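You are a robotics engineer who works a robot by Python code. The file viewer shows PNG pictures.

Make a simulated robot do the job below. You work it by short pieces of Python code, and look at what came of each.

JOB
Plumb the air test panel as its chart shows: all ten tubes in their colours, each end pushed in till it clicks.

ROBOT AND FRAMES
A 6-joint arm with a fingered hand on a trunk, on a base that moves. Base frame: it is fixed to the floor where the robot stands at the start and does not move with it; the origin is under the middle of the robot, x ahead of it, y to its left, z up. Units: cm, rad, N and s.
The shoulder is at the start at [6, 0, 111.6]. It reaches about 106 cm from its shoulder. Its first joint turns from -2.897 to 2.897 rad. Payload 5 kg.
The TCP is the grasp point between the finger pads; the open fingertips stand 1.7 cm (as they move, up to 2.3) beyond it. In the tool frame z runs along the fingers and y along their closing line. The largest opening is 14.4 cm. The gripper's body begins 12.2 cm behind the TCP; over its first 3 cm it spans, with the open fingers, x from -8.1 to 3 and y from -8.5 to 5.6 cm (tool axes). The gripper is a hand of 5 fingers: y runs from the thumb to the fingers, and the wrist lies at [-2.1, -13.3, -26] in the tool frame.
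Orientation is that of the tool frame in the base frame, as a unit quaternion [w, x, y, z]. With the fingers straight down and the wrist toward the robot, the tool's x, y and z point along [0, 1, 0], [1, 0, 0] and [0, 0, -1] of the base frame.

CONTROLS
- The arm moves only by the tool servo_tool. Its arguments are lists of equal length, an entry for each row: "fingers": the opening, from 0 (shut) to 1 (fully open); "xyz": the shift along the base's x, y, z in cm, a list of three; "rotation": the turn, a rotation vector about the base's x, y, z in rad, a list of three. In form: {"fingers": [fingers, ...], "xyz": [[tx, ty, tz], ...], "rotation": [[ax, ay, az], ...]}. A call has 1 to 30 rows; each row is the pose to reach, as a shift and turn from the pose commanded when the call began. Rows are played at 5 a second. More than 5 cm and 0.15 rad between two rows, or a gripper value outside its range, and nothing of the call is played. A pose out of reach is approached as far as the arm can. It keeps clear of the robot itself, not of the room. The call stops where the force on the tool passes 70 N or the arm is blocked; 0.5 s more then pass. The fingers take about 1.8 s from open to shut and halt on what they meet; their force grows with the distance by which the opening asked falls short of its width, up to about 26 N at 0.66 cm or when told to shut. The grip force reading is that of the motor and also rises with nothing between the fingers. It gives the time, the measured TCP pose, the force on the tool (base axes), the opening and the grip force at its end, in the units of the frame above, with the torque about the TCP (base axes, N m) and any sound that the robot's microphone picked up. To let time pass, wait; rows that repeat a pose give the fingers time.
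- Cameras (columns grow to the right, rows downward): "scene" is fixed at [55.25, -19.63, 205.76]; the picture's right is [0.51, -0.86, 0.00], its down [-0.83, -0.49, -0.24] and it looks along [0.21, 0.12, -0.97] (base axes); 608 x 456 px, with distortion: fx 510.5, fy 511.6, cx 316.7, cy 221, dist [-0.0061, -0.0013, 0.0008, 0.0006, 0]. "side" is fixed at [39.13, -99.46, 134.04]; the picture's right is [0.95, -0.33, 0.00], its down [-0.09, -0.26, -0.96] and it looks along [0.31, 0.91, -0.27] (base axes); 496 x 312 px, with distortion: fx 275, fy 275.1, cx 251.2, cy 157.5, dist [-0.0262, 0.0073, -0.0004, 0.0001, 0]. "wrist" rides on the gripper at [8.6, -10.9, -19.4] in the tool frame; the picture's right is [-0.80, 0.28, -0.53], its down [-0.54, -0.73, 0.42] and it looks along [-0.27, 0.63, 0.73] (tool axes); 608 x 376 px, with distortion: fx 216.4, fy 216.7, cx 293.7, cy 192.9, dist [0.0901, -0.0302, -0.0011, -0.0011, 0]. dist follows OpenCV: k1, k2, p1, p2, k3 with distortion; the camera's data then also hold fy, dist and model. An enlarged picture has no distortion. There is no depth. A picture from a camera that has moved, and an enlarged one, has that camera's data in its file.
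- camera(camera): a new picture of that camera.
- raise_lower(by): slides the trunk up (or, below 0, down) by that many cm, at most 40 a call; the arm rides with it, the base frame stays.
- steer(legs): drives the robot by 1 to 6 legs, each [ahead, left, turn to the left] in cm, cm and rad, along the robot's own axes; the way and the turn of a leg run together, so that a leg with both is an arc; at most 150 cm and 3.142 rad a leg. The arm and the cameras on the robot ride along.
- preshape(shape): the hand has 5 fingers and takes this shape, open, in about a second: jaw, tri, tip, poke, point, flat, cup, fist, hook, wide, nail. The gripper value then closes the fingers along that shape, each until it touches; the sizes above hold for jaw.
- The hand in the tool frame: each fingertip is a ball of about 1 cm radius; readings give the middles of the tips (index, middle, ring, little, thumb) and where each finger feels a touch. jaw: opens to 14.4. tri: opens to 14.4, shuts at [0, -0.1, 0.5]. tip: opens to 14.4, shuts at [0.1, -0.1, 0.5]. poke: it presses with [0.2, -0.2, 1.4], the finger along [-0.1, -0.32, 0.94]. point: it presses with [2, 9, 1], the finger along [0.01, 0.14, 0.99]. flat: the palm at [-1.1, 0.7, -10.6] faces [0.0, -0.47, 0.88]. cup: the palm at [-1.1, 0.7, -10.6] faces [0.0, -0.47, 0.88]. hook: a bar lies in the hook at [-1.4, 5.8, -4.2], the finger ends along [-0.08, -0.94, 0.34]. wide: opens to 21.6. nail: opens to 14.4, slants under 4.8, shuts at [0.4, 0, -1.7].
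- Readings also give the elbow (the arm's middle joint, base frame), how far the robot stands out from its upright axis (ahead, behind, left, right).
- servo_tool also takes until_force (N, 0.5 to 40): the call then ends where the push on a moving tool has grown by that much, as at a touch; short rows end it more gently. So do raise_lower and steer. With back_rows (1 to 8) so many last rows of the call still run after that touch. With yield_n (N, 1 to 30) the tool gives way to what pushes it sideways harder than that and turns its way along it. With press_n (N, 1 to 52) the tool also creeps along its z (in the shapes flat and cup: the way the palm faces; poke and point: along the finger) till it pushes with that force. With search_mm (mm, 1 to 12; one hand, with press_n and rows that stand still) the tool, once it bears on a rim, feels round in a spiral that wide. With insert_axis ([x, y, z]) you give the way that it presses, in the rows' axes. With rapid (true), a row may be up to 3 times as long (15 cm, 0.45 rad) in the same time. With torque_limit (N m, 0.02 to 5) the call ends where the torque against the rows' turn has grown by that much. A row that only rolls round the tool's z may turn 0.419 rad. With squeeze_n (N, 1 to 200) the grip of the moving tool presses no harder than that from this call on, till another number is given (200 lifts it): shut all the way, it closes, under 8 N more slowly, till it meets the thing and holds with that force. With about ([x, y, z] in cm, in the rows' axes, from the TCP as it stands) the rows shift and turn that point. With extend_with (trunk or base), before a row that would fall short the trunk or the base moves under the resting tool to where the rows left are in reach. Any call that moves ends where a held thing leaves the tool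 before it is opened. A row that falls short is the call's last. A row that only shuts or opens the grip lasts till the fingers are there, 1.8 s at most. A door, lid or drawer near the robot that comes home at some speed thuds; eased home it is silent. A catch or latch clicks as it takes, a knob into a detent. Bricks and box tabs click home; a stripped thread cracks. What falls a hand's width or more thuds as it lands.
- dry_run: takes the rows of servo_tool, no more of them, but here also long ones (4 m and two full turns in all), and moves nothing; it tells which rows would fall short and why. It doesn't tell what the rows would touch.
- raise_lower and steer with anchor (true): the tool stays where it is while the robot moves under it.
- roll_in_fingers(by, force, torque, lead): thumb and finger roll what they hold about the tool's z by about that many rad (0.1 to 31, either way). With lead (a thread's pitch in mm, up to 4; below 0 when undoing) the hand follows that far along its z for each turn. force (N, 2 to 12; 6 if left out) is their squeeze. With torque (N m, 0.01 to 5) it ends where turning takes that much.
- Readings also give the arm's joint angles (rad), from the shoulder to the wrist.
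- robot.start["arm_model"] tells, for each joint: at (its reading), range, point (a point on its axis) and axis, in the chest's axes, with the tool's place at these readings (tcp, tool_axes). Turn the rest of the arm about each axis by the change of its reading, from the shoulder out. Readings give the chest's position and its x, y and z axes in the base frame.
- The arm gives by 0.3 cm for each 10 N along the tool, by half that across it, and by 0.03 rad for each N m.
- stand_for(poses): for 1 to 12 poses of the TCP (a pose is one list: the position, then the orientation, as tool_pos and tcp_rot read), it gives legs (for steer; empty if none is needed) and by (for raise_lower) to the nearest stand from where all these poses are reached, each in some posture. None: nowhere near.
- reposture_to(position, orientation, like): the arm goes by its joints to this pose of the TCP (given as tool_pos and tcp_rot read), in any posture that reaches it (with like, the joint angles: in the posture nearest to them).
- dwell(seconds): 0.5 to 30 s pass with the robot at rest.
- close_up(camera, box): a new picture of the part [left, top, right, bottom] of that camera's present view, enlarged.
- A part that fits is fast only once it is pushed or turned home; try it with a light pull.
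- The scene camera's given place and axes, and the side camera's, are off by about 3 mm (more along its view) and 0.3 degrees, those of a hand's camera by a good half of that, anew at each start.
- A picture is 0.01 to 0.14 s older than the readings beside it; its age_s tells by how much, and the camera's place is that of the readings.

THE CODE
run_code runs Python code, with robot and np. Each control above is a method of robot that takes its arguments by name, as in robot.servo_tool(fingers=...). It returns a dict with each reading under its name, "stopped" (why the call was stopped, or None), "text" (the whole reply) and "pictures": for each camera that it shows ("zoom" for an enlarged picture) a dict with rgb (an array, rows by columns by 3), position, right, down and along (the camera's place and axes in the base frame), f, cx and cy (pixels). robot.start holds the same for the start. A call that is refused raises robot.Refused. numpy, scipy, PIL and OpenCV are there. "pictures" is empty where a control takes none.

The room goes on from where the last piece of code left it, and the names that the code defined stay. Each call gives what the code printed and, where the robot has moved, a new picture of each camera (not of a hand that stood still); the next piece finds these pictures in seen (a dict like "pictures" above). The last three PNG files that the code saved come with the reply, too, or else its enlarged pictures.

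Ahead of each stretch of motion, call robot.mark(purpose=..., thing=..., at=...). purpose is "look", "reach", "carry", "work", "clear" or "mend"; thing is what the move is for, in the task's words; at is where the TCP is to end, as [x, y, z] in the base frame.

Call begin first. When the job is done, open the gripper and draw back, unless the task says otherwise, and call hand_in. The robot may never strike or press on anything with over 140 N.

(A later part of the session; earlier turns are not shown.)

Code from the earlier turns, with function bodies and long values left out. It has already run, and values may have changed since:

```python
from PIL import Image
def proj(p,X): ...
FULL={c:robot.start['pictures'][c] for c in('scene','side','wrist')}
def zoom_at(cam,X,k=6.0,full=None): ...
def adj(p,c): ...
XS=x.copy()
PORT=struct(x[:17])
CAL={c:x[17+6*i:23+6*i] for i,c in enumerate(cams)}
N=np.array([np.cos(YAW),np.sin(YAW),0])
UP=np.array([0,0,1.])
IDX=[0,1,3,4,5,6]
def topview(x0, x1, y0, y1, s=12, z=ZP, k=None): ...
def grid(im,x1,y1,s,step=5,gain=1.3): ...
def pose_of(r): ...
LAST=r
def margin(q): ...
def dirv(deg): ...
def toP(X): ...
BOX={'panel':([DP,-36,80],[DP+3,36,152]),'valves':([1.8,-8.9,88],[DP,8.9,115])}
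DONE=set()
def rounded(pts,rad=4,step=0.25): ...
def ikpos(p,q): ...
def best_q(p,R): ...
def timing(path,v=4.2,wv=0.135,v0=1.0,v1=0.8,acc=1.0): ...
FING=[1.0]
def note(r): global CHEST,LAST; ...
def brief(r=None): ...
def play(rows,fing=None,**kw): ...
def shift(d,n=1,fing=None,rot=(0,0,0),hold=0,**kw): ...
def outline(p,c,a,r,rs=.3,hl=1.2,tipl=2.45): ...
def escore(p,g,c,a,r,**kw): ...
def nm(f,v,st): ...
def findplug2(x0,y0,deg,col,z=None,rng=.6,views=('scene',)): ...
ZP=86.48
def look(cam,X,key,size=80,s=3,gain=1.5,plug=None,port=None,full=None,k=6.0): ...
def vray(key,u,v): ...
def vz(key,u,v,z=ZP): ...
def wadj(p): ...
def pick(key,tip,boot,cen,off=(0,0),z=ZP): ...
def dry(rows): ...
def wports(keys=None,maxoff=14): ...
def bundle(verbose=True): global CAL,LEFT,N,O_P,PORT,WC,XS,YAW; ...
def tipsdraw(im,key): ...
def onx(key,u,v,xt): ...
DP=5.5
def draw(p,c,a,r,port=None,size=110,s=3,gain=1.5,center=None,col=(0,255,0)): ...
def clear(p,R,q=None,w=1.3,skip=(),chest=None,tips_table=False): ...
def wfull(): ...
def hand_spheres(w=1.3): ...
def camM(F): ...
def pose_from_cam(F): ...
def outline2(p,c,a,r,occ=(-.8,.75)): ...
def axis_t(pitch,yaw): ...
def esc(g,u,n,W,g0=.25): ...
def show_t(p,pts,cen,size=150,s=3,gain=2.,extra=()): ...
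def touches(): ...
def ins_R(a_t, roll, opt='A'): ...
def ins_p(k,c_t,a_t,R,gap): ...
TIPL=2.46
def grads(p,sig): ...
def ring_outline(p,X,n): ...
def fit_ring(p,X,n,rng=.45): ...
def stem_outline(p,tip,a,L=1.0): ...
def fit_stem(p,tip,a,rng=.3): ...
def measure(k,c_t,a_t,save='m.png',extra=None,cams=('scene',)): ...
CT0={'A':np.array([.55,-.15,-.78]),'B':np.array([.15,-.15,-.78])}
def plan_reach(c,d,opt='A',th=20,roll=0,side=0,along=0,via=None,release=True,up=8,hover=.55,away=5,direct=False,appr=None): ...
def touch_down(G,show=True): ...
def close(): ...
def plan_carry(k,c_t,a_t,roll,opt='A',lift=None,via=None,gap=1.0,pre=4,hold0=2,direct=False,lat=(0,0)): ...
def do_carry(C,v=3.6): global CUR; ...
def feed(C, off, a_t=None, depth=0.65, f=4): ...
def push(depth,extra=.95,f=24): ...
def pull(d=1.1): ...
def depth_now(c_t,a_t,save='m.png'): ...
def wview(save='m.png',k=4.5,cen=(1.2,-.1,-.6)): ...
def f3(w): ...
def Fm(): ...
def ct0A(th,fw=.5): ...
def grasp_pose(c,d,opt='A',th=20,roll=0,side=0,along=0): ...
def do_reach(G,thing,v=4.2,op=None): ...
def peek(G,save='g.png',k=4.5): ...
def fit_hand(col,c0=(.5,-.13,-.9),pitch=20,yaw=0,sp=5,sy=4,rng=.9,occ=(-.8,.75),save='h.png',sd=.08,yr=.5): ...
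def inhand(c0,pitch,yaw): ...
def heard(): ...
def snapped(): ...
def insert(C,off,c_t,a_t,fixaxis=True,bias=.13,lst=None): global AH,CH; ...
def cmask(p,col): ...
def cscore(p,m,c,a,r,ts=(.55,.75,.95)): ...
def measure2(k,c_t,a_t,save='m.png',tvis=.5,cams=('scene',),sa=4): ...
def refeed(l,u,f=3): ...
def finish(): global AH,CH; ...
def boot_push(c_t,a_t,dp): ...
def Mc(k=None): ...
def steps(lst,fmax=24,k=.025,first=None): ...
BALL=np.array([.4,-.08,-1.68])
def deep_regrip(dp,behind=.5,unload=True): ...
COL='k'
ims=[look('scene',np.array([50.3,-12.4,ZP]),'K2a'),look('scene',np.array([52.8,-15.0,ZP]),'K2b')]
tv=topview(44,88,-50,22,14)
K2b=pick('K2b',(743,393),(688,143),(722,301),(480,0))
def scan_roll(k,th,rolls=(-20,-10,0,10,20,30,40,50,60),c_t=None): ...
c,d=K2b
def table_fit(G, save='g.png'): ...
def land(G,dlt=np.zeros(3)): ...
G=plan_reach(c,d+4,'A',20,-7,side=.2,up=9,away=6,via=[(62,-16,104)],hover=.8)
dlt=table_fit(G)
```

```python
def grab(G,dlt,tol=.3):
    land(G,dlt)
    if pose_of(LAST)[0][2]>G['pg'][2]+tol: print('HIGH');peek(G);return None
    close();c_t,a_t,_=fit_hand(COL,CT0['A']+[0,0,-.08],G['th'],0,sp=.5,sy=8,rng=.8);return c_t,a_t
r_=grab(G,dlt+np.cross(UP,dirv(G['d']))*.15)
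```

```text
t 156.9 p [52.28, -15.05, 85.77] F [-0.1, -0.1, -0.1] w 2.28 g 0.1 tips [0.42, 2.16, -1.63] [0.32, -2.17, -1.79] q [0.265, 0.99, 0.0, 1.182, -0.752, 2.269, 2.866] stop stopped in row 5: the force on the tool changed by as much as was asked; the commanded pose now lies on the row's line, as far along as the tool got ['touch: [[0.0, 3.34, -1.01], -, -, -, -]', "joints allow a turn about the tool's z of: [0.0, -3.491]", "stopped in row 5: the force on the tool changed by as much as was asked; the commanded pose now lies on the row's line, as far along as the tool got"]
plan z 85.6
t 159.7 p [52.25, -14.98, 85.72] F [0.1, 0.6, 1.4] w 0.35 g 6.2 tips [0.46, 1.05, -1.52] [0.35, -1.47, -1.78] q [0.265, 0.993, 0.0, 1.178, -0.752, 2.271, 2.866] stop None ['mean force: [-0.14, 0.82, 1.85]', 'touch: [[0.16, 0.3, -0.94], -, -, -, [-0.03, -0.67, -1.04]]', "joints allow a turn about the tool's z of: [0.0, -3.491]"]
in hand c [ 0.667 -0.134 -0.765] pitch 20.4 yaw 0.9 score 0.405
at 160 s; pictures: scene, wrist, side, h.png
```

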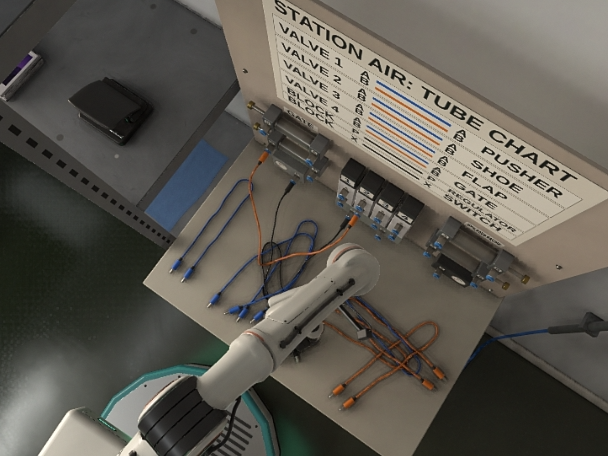

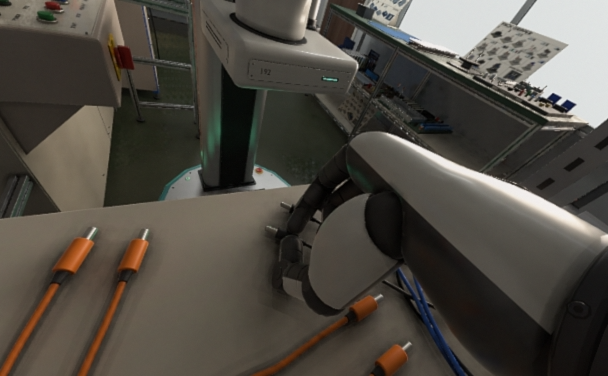

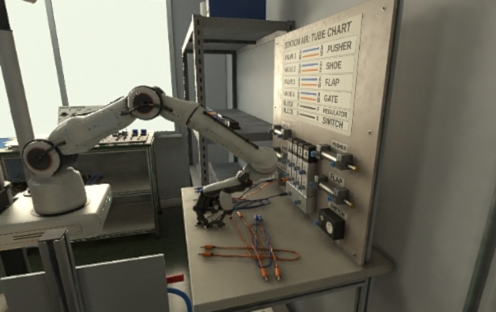

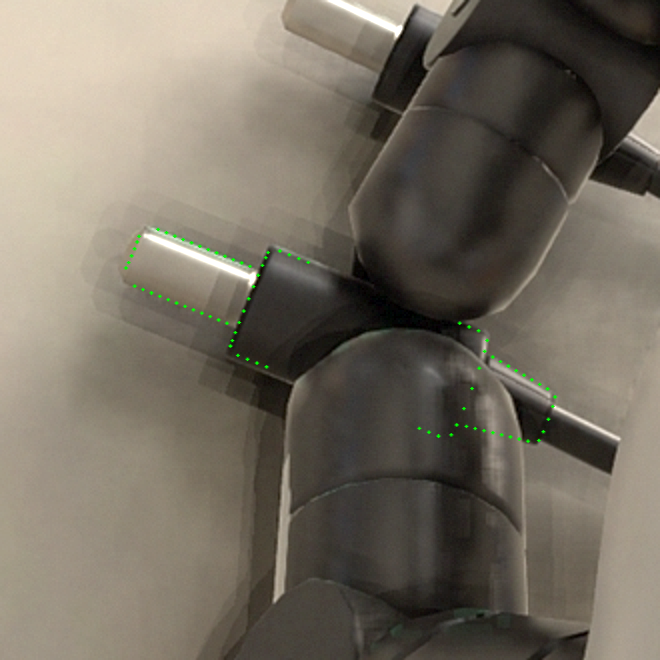

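```python
import inspect, os
print(os.listdir('/workdir'))
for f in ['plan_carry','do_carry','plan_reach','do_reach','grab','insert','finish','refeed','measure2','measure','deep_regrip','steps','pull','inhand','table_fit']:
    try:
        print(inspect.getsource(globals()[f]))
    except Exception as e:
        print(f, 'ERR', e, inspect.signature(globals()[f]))
print(brief())
```

```text
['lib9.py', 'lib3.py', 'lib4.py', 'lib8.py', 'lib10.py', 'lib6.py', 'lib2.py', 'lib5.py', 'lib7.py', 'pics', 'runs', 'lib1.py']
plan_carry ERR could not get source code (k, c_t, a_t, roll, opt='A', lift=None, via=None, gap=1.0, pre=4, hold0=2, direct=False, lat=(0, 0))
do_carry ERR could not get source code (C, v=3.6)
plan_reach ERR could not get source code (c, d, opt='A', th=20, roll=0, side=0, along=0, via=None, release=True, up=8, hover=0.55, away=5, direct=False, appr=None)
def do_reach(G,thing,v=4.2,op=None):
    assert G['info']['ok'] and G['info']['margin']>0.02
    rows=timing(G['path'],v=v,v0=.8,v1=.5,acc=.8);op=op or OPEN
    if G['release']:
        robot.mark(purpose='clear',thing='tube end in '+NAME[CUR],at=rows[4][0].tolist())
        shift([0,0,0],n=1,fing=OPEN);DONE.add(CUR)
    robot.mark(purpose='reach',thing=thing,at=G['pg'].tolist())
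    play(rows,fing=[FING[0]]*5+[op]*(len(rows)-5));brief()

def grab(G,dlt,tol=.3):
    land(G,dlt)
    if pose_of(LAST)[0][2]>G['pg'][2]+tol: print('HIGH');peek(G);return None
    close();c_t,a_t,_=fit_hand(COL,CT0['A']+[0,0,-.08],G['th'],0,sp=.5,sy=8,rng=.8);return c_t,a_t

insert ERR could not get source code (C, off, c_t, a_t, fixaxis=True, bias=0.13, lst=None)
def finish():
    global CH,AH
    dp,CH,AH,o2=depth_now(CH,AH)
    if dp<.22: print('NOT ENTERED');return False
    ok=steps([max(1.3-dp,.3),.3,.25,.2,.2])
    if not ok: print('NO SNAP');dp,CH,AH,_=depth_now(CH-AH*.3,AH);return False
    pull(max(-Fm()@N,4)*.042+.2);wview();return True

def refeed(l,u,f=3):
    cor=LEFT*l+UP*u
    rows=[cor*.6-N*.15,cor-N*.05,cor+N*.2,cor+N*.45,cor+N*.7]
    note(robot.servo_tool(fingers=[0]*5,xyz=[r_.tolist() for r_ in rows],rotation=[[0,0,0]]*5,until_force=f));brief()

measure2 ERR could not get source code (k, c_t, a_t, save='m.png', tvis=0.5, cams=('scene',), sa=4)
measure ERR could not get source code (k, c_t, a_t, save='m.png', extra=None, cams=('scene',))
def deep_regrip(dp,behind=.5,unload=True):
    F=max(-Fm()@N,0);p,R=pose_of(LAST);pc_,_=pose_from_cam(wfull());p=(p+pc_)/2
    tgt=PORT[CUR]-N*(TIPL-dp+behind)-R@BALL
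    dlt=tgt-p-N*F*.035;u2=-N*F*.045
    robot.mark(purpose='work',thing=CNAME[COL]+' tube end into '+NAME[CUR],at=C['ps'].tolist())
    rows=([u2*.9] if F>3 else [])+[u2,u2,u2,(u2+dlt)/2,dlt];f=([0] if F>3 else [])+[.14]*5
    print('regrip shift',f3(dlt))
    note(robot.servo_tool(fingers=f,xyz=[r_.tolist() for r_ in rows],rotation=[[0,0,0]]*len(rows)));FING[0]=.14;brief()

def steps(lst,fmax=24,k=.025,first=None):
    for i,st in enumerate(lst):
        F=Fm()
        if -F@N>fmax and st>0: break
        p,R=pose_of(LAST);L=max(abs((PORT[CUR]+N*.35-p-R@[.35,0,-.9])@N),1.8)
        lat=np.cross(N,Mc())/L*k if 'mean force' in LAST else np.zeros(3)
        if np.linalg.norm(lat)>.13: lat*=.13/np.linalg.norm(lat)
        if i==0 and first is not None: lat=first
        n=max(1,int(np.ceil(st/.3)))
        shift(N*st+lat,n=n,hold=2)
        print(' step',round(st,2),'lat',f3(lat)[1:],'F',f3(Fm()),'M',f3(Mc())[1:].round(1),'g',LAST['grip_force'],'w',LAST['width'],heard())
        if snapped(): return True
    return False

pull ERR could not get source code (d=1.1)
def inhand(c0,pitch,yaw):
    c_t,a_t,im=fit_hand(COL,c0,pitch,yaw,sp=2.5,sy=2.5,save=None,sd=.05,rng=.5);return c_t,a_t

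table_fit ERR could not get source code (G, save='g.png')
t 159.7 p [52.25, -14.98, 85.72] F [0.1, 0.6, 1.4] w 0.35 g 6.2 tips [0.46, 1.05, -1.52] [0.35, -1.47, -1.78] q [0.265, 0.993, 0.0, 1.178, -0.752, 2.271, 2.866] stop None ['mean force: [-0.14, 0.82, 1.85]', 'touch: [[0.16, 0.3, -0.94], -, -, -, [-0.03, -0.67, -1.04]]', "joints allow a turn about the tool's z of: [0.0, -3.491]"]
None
at 160 s; pictures: none, as the robot has not moved
```

```python
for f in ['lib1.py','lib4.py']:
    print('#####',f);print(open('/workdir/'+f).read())
for cam in ['scene','side','wrist']:
    r=robot.camera(camera=cam);im=r['pictures'][cam]['rgb'];Image.fromarray(im).resize((im.shape[1]*2,im.shape[0]*2),Image.LANCZOS).save(cam+'_now.png')
```

```text
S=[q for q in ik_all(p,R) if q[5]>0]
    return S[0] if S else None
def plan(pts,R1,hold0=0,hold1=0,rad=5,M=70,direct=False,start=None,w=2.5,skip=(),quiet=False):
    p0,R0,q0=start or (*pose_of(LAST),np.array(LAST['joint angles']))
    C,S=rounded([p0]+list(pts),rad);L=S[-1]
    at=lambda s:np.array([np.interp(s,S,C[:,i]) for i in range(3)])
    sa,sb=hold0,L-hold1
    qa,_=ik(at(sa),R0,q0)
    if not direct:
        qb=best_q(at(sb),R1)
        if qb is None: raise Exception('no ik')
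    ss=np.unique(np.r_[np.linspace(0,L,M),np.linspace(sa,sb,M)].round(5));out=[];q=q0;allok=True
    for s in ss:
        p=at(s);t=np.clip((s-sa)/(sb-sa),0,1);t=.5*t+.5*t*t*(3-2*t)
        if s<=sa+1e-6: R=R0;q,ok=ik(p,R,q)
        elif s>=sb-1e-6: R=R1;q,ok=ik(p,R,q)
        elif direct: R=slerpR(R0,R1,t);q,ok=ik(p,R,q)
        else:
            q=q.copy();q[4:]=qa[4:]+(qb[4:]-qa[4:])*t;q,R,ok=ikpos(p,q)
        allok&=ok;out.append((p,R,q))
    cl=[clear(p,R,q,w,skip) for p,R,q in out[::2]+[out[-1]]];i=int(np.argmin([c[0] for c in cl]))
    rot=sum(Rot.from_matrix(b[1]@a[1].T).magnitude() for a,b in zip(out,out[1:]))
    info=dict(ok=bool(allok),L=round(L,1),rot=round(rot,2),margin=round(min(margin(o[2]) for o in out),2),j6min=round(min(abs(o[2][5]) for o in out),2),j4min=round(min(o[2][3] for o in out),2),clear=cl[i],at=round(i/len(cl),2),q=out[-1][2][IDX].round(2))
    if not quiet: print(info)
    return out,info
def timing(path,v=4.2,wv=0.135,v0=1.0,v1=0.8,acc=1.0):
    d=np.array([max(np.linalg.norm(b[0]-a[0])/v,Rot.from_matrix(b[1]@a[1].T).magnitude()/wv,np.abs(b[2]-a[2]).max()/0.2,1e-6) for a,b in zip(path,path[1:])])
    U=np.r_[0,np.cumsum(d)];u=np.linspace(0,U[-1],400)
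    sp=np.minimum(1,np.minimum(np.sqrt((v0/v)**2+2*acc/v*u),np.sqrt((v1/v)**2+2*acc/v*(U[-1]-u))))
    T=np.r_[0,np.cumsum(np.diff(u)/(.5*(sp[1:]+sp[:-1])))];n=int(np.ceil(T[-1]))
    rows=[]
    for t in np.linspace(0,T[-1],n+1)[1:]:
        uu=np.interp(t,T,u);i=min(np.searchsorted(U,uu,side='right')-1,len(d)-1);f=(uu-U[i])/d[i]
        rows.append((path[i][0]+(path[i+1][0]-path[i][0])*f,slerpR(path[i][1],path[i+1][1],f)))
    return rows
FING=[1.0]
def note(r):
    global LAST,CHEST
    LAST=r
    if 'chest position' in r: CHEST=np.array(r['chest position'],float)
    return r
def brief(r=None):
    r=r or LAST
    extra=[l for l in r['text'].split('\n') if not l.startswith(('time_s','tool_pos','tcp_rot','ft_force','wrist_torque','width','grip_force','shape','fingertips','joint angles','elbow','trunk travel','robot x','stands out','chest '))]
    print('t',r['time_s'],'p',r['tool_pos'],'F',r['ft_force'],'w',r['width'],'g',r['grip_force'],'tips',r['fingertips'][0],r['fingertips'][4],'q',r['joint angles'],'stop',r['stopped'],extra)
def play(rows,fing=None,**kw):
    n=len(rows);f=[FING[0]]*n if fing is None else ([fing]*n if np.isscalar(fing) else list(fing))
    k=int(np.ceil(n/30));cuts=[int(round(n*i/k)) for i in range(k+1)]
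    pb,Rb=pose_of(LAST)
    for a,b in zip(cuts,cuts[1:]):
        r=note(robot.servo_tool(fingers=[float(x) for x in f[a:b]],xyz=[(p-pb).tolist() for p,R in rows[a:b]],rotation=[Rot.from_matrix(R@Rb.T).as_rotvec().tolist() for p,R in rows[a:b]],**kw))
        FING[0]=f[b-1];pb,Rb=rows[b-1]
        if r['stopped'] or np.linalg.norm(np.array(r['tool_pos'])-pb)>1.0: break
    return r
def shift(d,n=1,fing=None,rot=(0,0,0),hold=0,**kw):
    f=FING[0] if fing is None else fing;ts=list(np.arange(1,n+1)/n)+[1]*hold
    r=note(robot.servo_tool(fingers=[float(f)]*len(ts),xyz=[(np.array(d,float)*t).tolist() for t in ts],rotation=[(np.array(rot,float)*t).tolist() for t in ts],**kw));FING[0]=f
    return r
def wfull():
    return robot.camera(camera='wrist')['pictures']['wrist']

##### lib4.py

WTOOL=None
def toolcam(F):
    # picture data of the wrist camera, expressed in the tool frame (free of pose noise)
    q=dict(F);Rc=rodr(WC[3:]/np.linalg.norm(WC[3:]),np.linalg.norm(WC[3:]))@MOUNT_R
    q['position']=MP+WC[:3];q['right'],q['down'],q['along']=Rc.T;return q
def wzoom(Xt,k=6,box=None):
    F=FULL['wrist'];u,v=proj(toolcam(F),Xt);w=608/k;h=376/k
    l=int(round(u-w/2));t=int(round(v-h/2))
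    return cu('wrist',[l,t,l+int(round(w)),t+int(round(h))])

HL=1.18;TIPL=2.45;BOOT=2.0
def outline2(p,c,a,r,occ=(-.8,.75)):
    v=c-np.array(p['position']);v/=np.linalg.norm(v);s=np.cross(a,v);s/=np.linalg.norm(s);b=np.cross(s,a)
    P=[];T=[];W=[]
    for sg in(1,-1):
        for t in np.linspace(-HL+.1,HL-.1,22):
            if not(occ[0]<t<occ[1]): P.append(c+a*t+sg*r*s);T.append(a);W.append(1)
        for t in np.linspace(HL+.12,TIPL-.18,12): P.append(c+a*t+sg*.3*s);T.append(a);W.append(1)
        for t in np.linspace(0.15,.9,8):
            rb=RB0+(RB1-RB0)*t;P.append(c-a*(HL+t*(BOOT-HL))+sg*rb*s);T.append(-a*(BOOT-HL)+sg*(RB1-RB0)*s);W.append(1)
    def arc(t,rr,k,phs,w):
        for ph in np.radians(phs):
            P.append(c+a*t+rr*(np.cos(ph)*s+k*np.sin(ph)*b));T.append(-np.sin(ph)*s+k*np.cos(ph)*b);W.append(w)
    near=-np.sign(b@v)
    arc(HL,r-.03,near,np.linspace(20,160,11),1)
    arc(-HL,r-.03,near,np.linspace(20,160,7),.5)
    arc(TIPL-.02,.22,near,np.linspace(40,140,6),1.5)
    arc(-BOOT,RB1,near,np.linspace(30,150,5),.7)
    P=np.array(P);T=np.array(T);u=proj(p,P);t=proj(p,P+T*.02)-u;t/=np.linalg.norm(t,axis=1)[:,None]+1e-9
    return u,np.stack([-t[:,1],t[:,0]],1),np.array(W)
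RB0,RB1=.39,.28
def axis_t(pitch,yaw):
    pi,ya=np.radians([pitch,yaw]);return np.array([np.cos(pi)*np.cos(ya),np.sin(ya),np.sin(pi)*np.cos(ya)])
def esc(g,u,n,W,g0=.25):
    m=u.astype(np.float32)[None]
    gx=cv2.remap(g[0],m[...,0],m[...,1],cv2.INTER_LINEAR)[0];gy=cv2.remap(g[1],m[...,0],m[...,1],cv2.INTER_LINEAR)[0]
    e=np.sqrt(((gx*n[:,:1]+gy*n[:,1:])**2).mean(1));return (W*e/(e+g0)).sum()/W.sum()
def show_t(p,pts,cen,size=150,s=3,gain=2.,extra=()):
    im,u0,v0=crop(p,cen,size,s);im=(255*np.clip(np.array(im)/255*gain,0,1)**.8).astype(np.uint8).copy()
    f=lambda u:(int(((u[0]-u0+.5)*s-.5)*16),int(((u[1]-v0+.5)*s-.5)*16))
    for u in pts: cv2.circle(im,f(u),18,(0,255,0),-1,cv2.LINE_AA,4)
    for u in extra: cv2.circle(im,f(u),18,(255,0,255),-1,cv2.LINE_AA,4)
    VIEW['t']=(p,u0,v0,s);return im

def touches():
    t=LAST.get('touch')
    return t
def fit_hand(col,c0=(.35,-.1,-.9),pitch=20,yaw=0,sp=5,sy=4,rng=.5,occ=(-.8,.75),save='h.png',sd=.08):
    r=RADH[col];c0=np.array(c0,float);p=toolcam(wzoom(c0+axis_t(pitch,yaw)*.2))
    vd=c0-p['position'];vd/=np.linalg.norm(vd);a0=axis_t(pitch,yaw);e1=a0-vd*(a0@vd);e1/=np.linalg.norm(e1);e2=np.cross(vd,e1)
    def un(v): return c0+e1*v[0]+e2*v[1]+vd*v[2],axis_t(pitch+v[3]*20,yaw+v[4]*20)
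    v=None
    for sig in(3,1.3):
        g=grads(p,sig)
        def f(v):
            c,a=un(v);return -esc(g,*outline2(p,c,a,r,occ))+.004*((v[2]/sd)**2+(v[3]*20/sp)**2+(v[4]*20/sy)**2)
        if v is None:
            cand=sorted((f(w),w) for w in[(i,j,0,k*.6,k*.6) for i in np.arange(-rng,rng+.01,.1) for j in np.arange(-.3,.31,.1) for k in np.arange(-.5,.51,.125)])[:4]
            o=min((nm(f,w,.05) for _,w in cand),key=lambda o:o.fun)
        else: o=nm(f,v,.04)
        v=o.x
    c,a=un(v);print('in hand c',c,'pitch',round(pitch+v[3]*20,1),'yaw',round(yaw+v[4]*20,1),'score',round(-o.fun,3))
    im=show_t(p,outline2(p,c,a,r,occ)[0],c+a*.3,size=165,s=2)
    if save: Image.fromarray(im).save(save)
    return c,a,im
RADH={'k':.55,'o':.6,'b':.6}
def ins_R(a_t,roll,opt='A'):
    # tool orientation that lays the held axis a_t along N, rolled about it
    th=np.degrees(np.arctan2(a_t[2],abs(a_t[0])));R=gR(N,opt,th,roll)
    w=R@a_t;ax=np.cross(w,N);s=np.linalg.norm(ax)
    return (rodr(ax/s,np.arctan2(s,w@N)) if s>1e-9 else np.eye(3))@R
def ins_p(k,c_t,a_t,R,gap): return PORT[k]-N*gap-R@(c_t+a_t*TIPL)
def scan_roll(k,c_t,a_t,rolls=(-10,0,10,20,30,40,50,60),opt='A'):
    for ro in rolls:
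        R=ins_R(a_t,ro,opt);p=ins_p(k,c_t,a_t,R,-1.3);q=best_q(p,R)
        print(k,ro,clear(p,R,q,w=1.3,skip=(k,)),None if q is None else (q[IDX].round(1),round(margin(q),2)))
at 160 s; pictures: scene_now.png, side_now.png, wrist_now.png
```

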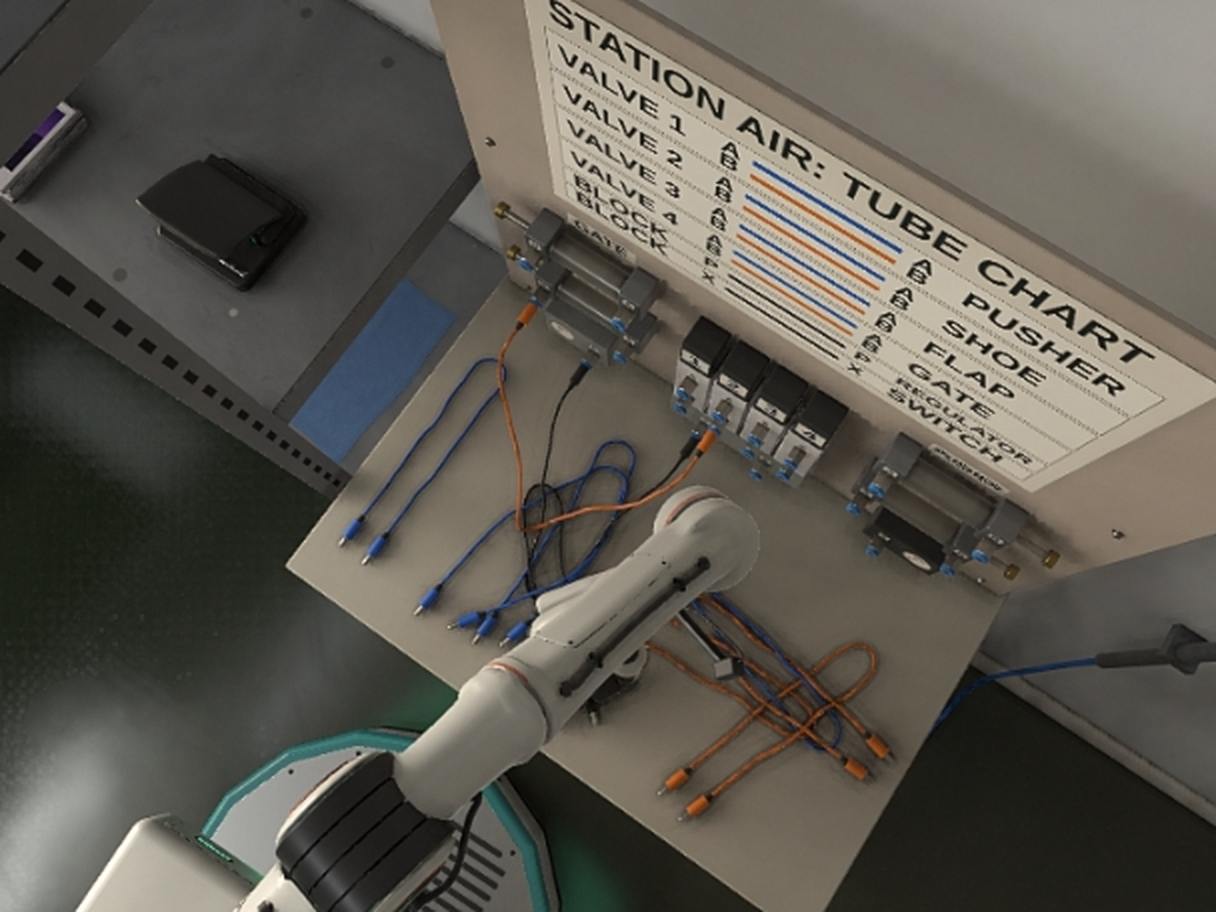

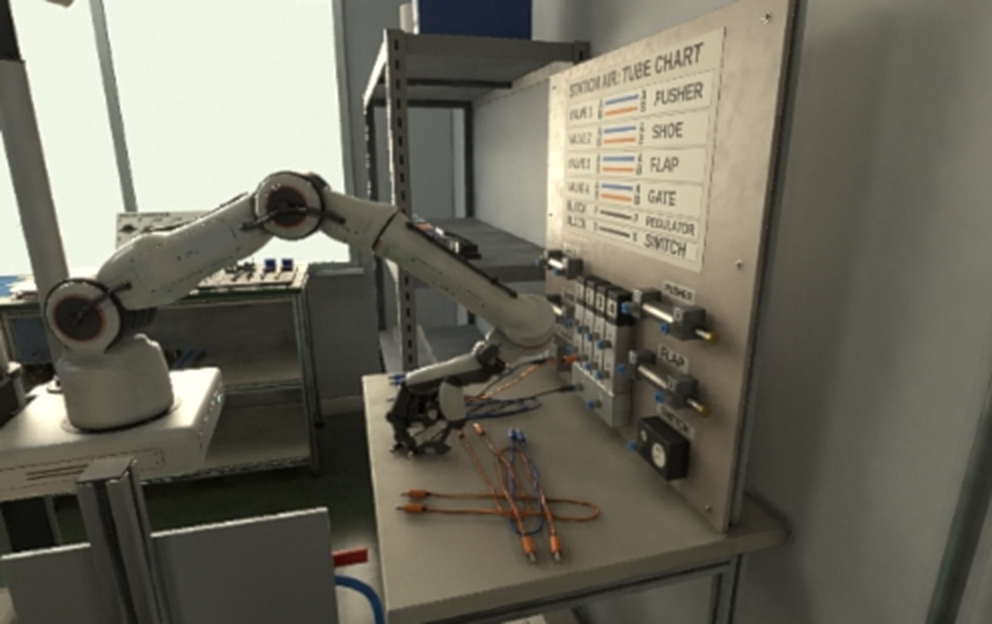

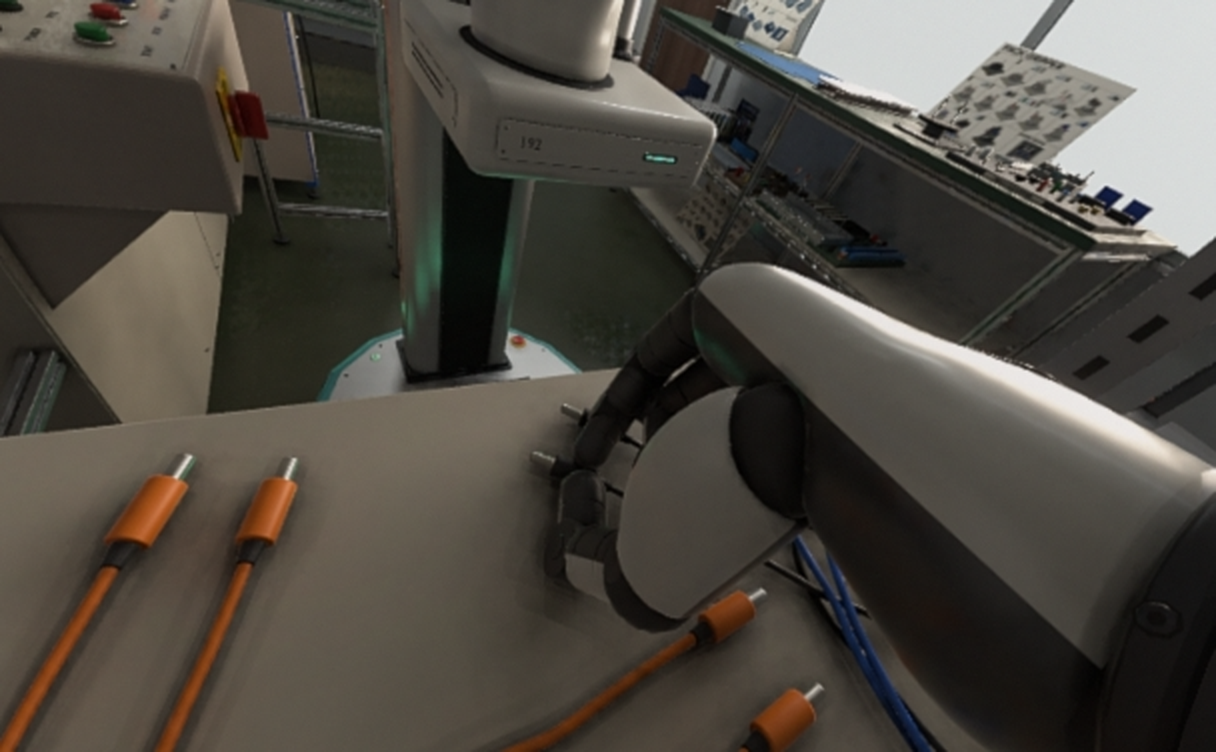

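```python
c_t,a_t=r_
print(c_t,a_t)
for k in ['X','SX']:
    for ro in (10,20,30,40):
        R=ins_R(a_t,ro,'A');p=ins_p(k,c_t,a_t,R,-1.3);q=best_q(p,R)
        print(k,ro,clear(p,R,q,w=1.3,skip=(k,)),None if q is None else (q[IDX].round(2),round(margin(q),2)))
C=plan_carry('X',c_t,a_t,30,lift=[1,0,5],via=[[62,-14,95]],gap=.9)
for p,R,q in C['path'][::10]: print(p.round(1),(R@a_t).round(2),q[IDX].round(2))
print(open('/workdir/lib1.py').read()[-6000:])
```

```text
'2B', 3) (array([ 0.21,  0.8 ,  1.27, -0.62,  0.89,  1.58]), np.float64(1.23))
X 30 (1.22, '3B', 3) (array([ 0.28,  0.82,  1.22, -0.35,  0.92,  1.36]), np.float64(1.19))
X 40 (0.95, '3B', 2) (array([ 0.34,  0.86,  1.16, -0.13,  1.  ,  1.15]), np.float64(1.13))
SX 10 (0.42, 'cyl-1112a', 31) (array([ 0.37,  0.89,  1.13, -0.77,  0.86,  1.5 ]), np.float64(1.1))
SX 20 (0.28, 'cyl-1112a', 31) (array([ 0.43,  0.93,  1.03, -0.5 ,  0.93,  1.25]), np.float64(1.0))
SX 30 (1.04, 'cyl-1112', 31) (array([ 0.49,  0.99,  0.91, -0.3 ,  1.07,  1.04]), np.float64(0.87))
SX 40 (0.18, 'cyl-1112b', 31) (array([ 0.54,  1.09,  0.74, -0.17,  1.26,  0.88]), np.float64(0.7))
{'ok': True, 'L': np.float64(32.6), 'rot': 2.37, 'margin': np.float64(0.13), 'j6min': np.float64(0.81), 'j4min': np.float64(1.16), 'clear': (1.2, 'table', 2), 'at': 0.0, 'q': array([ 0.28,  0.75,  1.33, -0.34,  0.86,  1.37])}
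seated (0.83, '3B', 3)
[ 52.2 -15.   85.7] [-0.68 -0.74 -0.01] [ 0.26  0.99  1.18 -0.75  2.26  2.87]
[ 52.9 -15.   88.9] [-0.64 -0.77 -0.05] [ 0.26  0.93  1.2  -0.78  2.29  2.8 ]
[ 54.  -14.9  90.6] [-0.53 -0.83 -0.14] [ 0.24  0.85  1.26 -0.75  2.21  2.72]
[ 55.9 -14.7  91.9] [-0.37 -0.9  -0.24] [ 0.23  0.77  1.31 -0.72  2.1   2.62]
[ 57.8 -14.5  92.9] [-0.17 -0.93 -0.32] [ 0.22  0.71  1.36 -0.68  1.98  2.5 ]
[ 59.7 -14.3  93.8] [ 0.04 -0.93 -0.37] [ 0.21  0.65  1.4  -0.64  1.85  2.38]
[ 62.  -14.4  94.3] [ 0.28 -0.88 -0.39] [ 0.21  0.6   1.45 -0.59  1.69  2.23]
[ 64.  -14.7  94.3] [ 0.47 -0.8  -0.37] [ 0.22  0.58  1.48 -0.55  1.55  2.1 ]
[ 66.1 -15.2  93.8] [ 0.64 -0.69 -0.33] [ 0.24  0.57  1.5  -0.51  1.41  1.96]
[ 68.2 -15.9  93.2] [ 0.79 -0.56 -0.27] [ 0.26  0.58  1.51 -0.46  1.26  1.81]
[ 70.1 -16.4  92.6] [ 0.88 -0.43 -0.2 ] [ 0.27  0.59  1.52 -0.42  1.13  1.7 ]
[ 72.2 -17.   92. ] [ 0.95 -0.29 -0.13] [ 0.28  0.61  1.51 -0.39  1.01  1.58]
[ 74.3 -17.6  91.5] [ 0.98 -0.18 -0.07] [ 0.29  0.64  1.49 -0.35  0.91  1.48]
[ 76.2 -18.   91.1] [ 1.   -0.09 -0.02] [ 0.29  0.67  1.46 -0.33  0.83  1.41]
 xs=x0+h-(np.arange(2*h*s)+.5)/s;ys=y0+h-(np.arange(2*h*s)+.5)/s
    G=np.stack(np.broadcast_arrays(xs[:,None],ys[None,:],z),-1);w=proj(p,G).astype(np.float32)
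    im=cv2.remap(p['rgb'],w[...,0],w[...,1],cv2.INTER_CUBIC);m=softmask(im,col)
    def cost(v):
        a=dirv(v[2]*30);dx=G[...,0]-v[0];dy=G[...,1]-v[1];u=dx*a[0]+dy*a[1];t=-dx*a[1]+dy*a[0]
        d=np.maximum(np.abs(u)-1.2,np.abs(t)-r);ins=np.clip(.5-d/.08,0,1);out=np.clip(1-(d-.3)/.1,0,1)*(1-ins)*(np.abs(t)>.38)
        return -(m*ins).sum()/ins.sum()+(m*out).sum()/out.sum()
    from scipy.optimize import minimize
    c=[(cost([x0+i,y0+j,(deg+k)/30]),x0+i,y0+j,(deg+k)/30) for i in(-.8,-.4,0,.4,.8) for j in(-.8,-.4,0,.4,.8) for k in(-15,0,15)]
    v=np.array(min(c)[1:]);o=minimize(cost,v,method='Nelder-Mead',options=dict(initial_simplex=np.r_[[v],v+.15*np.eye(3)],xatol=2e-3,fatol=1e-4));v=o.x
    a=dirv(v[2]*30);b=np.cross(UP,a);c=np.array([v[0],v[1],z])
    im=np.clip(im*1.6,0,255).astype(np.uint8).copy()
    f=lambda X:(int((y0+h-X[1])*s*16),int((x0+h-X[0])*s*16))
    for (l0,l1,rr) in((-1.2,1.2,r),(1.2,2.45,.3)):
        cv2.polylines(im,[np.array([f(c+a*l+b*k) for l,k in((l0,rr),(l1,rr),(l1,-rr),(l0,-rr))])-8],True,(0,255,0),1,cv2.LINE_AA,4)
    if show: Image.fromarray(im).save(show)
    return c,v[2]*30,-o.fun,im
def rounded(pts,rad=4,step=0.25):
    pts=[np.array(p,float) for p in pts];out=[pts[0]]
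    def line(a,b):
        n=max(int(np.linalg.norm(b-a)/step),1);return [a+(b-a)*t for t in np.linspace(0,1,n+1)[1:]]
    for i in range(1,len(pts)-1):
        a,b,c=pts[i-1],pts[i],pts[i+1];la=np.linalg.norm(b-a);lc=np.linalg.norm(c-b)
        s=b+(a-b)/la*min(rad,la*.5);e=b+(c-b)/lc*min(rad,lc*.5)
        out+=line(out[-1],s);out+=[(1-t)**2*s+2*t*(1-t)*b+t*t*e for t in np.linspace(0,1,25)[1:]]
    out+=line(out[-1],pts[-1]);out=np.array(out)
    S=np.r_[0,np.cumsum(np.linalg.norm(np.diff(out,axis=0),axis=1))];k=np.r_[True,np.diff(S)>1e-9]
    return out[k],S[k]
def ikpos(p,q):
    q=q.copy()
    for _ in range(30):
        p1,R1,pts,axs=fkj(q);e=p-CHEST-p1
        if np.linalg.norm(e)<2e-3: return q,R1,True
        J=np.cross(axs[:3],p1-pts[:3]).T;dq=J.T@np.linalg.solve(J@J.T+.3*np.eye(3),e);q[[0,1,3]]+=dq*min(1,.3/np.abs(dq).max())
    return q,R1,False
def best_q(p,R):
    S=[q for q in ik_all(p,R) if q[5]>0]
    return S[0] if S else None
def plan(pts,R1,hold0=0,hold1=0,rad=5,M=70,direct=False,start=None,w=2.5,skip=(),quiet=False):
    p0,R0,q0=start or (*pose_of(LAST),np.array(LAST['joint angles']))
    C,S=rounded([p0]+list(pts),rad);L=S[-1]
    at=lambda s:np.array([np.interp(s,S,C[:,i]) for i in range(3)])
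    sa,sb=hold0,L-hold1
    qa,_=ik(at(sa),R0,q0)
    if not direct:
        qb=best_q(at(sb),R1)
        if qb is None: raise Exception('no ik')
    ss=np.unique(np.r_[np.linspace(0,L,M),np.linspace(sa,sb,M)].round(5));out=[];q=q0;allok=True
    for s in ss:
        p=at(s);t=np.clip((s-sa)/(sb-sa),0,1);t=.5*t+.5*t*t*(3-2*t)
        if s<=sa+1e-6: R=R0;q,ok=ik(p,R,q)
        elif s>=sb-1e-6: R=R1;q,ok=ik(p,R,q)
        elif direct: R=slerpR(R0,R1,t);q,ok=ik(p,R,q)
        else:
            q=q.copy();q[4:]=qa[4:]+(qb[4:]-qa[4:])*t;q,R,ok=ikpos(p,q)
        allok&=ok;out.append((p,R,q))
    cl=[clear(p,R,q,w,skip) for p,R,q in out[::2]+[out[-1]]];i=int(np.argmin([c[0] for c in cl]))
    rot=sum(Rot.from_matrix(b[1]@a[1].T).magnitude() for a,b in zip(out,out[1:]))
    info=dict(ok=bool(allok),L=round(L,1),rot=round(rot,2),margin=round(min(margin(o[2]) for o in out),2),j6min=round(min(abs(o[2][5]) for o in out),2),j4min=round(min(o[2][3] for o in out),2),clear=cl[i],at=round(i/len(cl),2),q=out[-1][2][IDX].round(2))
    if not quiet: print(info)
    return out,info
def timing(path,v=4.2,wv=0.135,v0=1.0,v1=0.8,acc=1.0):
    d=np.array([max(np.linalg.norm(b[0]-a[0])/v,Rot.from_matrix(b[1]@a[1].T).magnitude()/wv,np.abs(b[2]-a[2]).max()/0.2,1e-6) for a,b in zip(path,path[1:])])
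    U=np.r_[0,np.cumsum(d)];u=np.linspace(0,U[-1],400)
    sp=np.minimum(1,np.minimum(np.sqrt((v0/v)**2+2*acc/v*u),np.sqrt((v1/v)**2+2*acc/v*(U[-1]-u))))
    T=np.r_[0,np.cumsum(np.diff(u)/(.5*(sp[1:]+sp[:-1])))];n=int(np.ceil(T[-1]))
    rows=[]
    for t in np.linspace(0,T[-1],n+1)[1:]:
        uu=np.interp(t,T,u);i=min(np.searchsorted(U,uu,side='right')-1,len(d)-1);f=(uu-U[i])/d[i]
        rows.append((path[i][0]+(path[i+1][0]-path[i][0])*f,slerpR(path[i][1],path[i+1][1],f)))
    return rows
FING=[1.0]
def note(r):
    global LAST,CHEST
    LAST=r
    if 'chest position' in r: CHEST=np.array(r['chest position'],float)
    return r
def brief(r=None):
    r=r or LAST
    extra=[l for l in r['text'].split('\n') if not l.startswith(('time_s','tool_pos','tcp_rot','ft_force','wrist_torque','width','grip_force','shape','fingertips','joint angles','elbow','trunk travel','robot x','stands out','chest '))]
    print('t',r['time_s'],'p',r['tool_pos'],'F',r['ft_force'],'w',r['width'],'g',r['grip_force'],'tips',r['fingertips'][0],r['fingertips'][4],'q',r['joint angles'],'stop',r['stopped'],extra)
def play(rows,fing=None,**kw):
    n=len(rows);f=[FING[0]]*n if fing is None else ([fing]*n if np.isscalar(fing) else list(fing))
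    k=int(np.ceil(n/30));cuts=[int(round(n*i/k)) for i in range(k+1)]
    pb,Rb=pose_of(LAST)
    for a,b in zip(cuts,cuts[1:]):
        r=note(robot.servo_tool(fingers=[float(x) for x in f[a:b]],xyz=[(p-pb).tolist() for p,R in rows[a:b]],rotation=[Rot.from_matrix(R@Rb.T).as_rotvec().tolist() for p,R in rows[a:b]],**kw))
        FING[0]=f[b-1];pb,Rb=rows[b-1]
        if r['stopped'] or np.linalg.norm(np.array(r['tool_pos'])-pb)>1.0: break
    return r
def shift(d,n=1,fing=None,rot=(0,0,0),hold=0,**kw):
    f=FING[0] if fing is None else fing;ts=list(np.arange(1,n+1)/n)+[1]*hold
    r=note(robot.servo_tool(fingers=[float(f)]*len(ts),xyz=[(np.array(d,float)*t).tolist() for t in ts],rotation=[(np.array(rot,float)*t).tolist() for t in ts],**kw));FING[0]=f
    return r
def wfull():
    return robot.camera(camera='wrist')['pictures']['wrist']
at 160 s; pictures: none, as the robot has not moved
```

```python
do_carry(C)
c_t,a_t=inhand(c_t,20.4,0.9)
off,c2,a2=measure2('X',c_t,a_t,tvis=.3)
```

```text
t 165.5 p [79.61, -18.26, 90.96] F [-0.7, 0.4, 0.0] w 0.13 g 11.6 tips [0.5, 0.95, -1.5] [0.46, -1.39, -1.77] q [0.283, 0.754, 0.0, 1.323, -0.34, 0.874, 1.368] stop None ['touch: [[0.23, 0.21, -0.88], -, -, -, [0.09, -0.7, -0.9]]', "joints allow a turn about the tool's z of: [0.873, -0.524]"]
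in hand c [ 0.769 -0.152 -0.759] pitch 21.3 yaw 2.4 score 0.461
tip-port wrist only [-0.63 -0.12 -0.08] joint [-0.63 -0.12  0.04] axis deg (left,up) [-0.97 -2.4 ] was [-0.96 -1.71] c [ 0.81 -0.22 -0.88] score 1.28
at 166 s; pictures: scene, wrist, side, m.png
```

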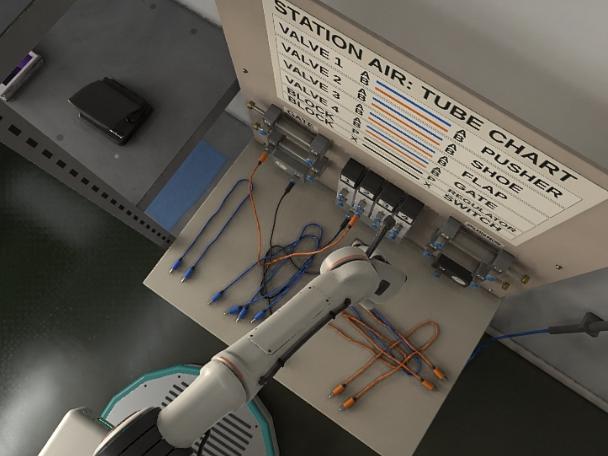

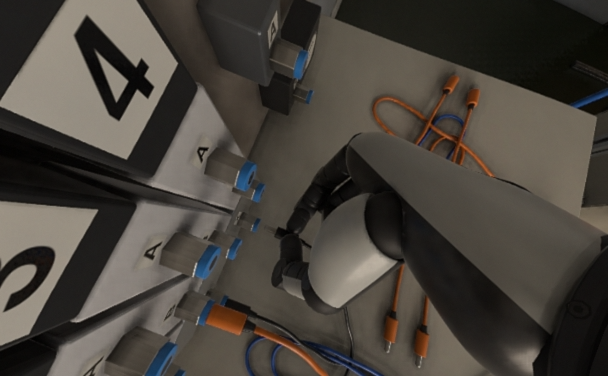

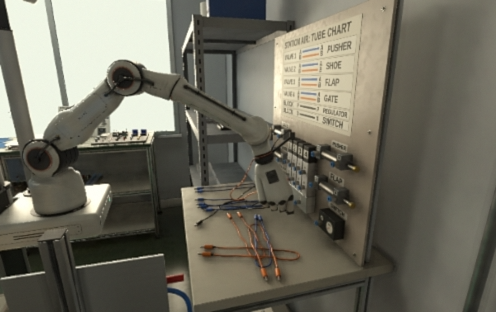

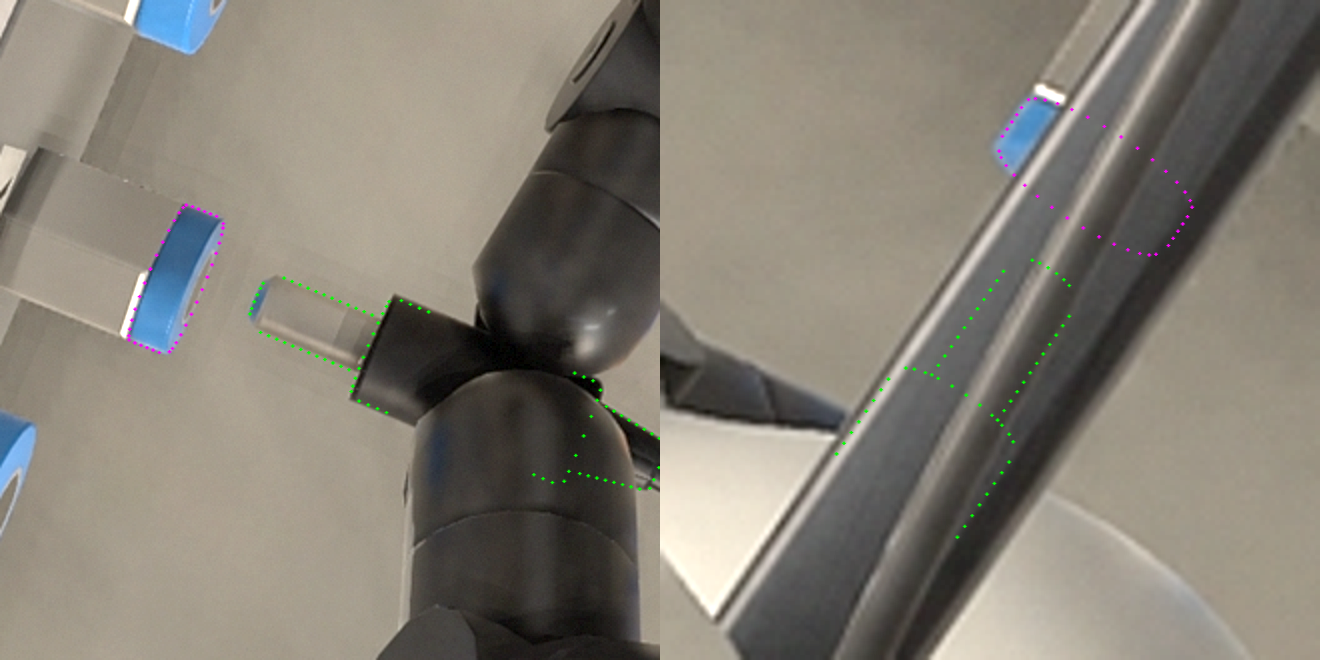

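```python
off_s,c3,a3=measure2('X',c_t,a_t,tvis=.3,cams=('side',),save='m2.png')
off_w,both=measure('X',c_t,a_t,cams=('side',))
```

```text
tip-port wrist only [-0.63 -0.12 -0.08] joint [-0.66 -0.14  0.47] axis deg (left,up) [-1.03 -3.09] was [-0.96 -1.71] c [ 0.94 -0.44 -1.27] score 1.15
tip-port (N,left,up): by pose [-0.72 -0.02 -0.09] wrist [-0.63 -0.12 -0.08] view [ 0.11  0.04 -0.99] ring 0.63
side ring 0.4 stem 0.23 resid [ 0.36 -0.09  0.16]
both [-0.47 -0.2   0.1 ] axis [-0.96 -1.71]
at 166 s; pictures: m2.png, m.png
```

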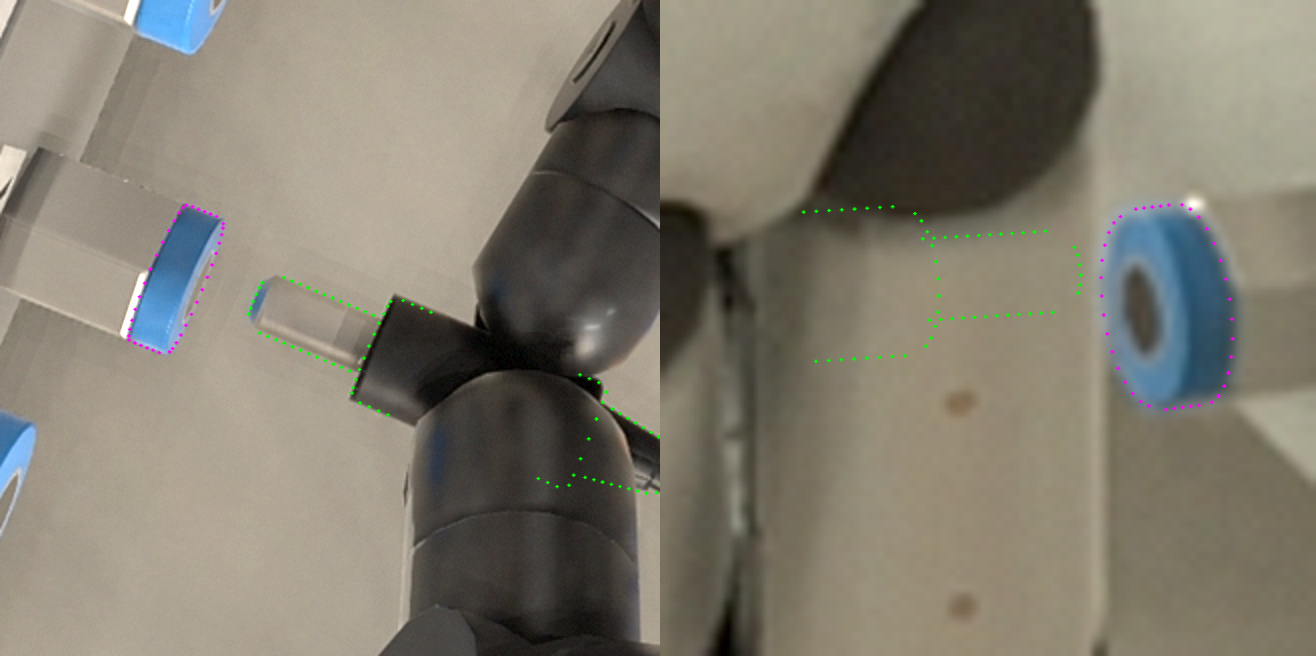

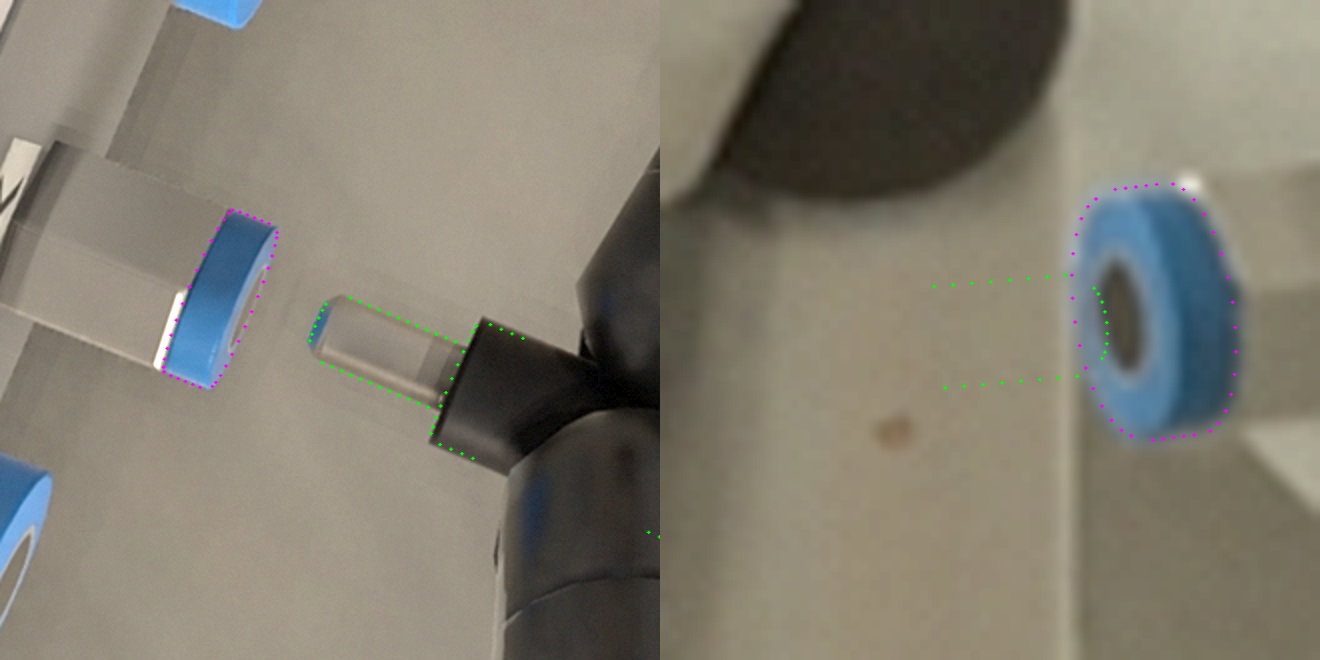

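```python
ps=adj(zoom_at('side',PORT['X']-N*1.2),CAL['side'])
im=Image.fromarray(ps['rgb']).resize((ps['rgb'].shape[1]*2,ps['rgb'].shape[0]*2),Image.LANCZOS)
from PIL import ImageDraw
d=ImageDraw.Draw(im)
for k in ['X','P','3B','4B','SX','RP','2B']:
    u=proj(ps,PORT[k])*2;d.text(tuple(u),k,fill=(255,255,0));print(k,u)
im.save('s.png');print(PORT['X'])
```

```text
X [529.661 316.532]
P [426.428 214.687]
3B [514.353  87.22 ]
4B [577.473 140.228]
SX [781.43  564.912]
RP [262.618  53.083]
2B [456.258  38.43 ]
[ 83.216 -18.837  91.903]
at 166 s; pictures: s.png
```

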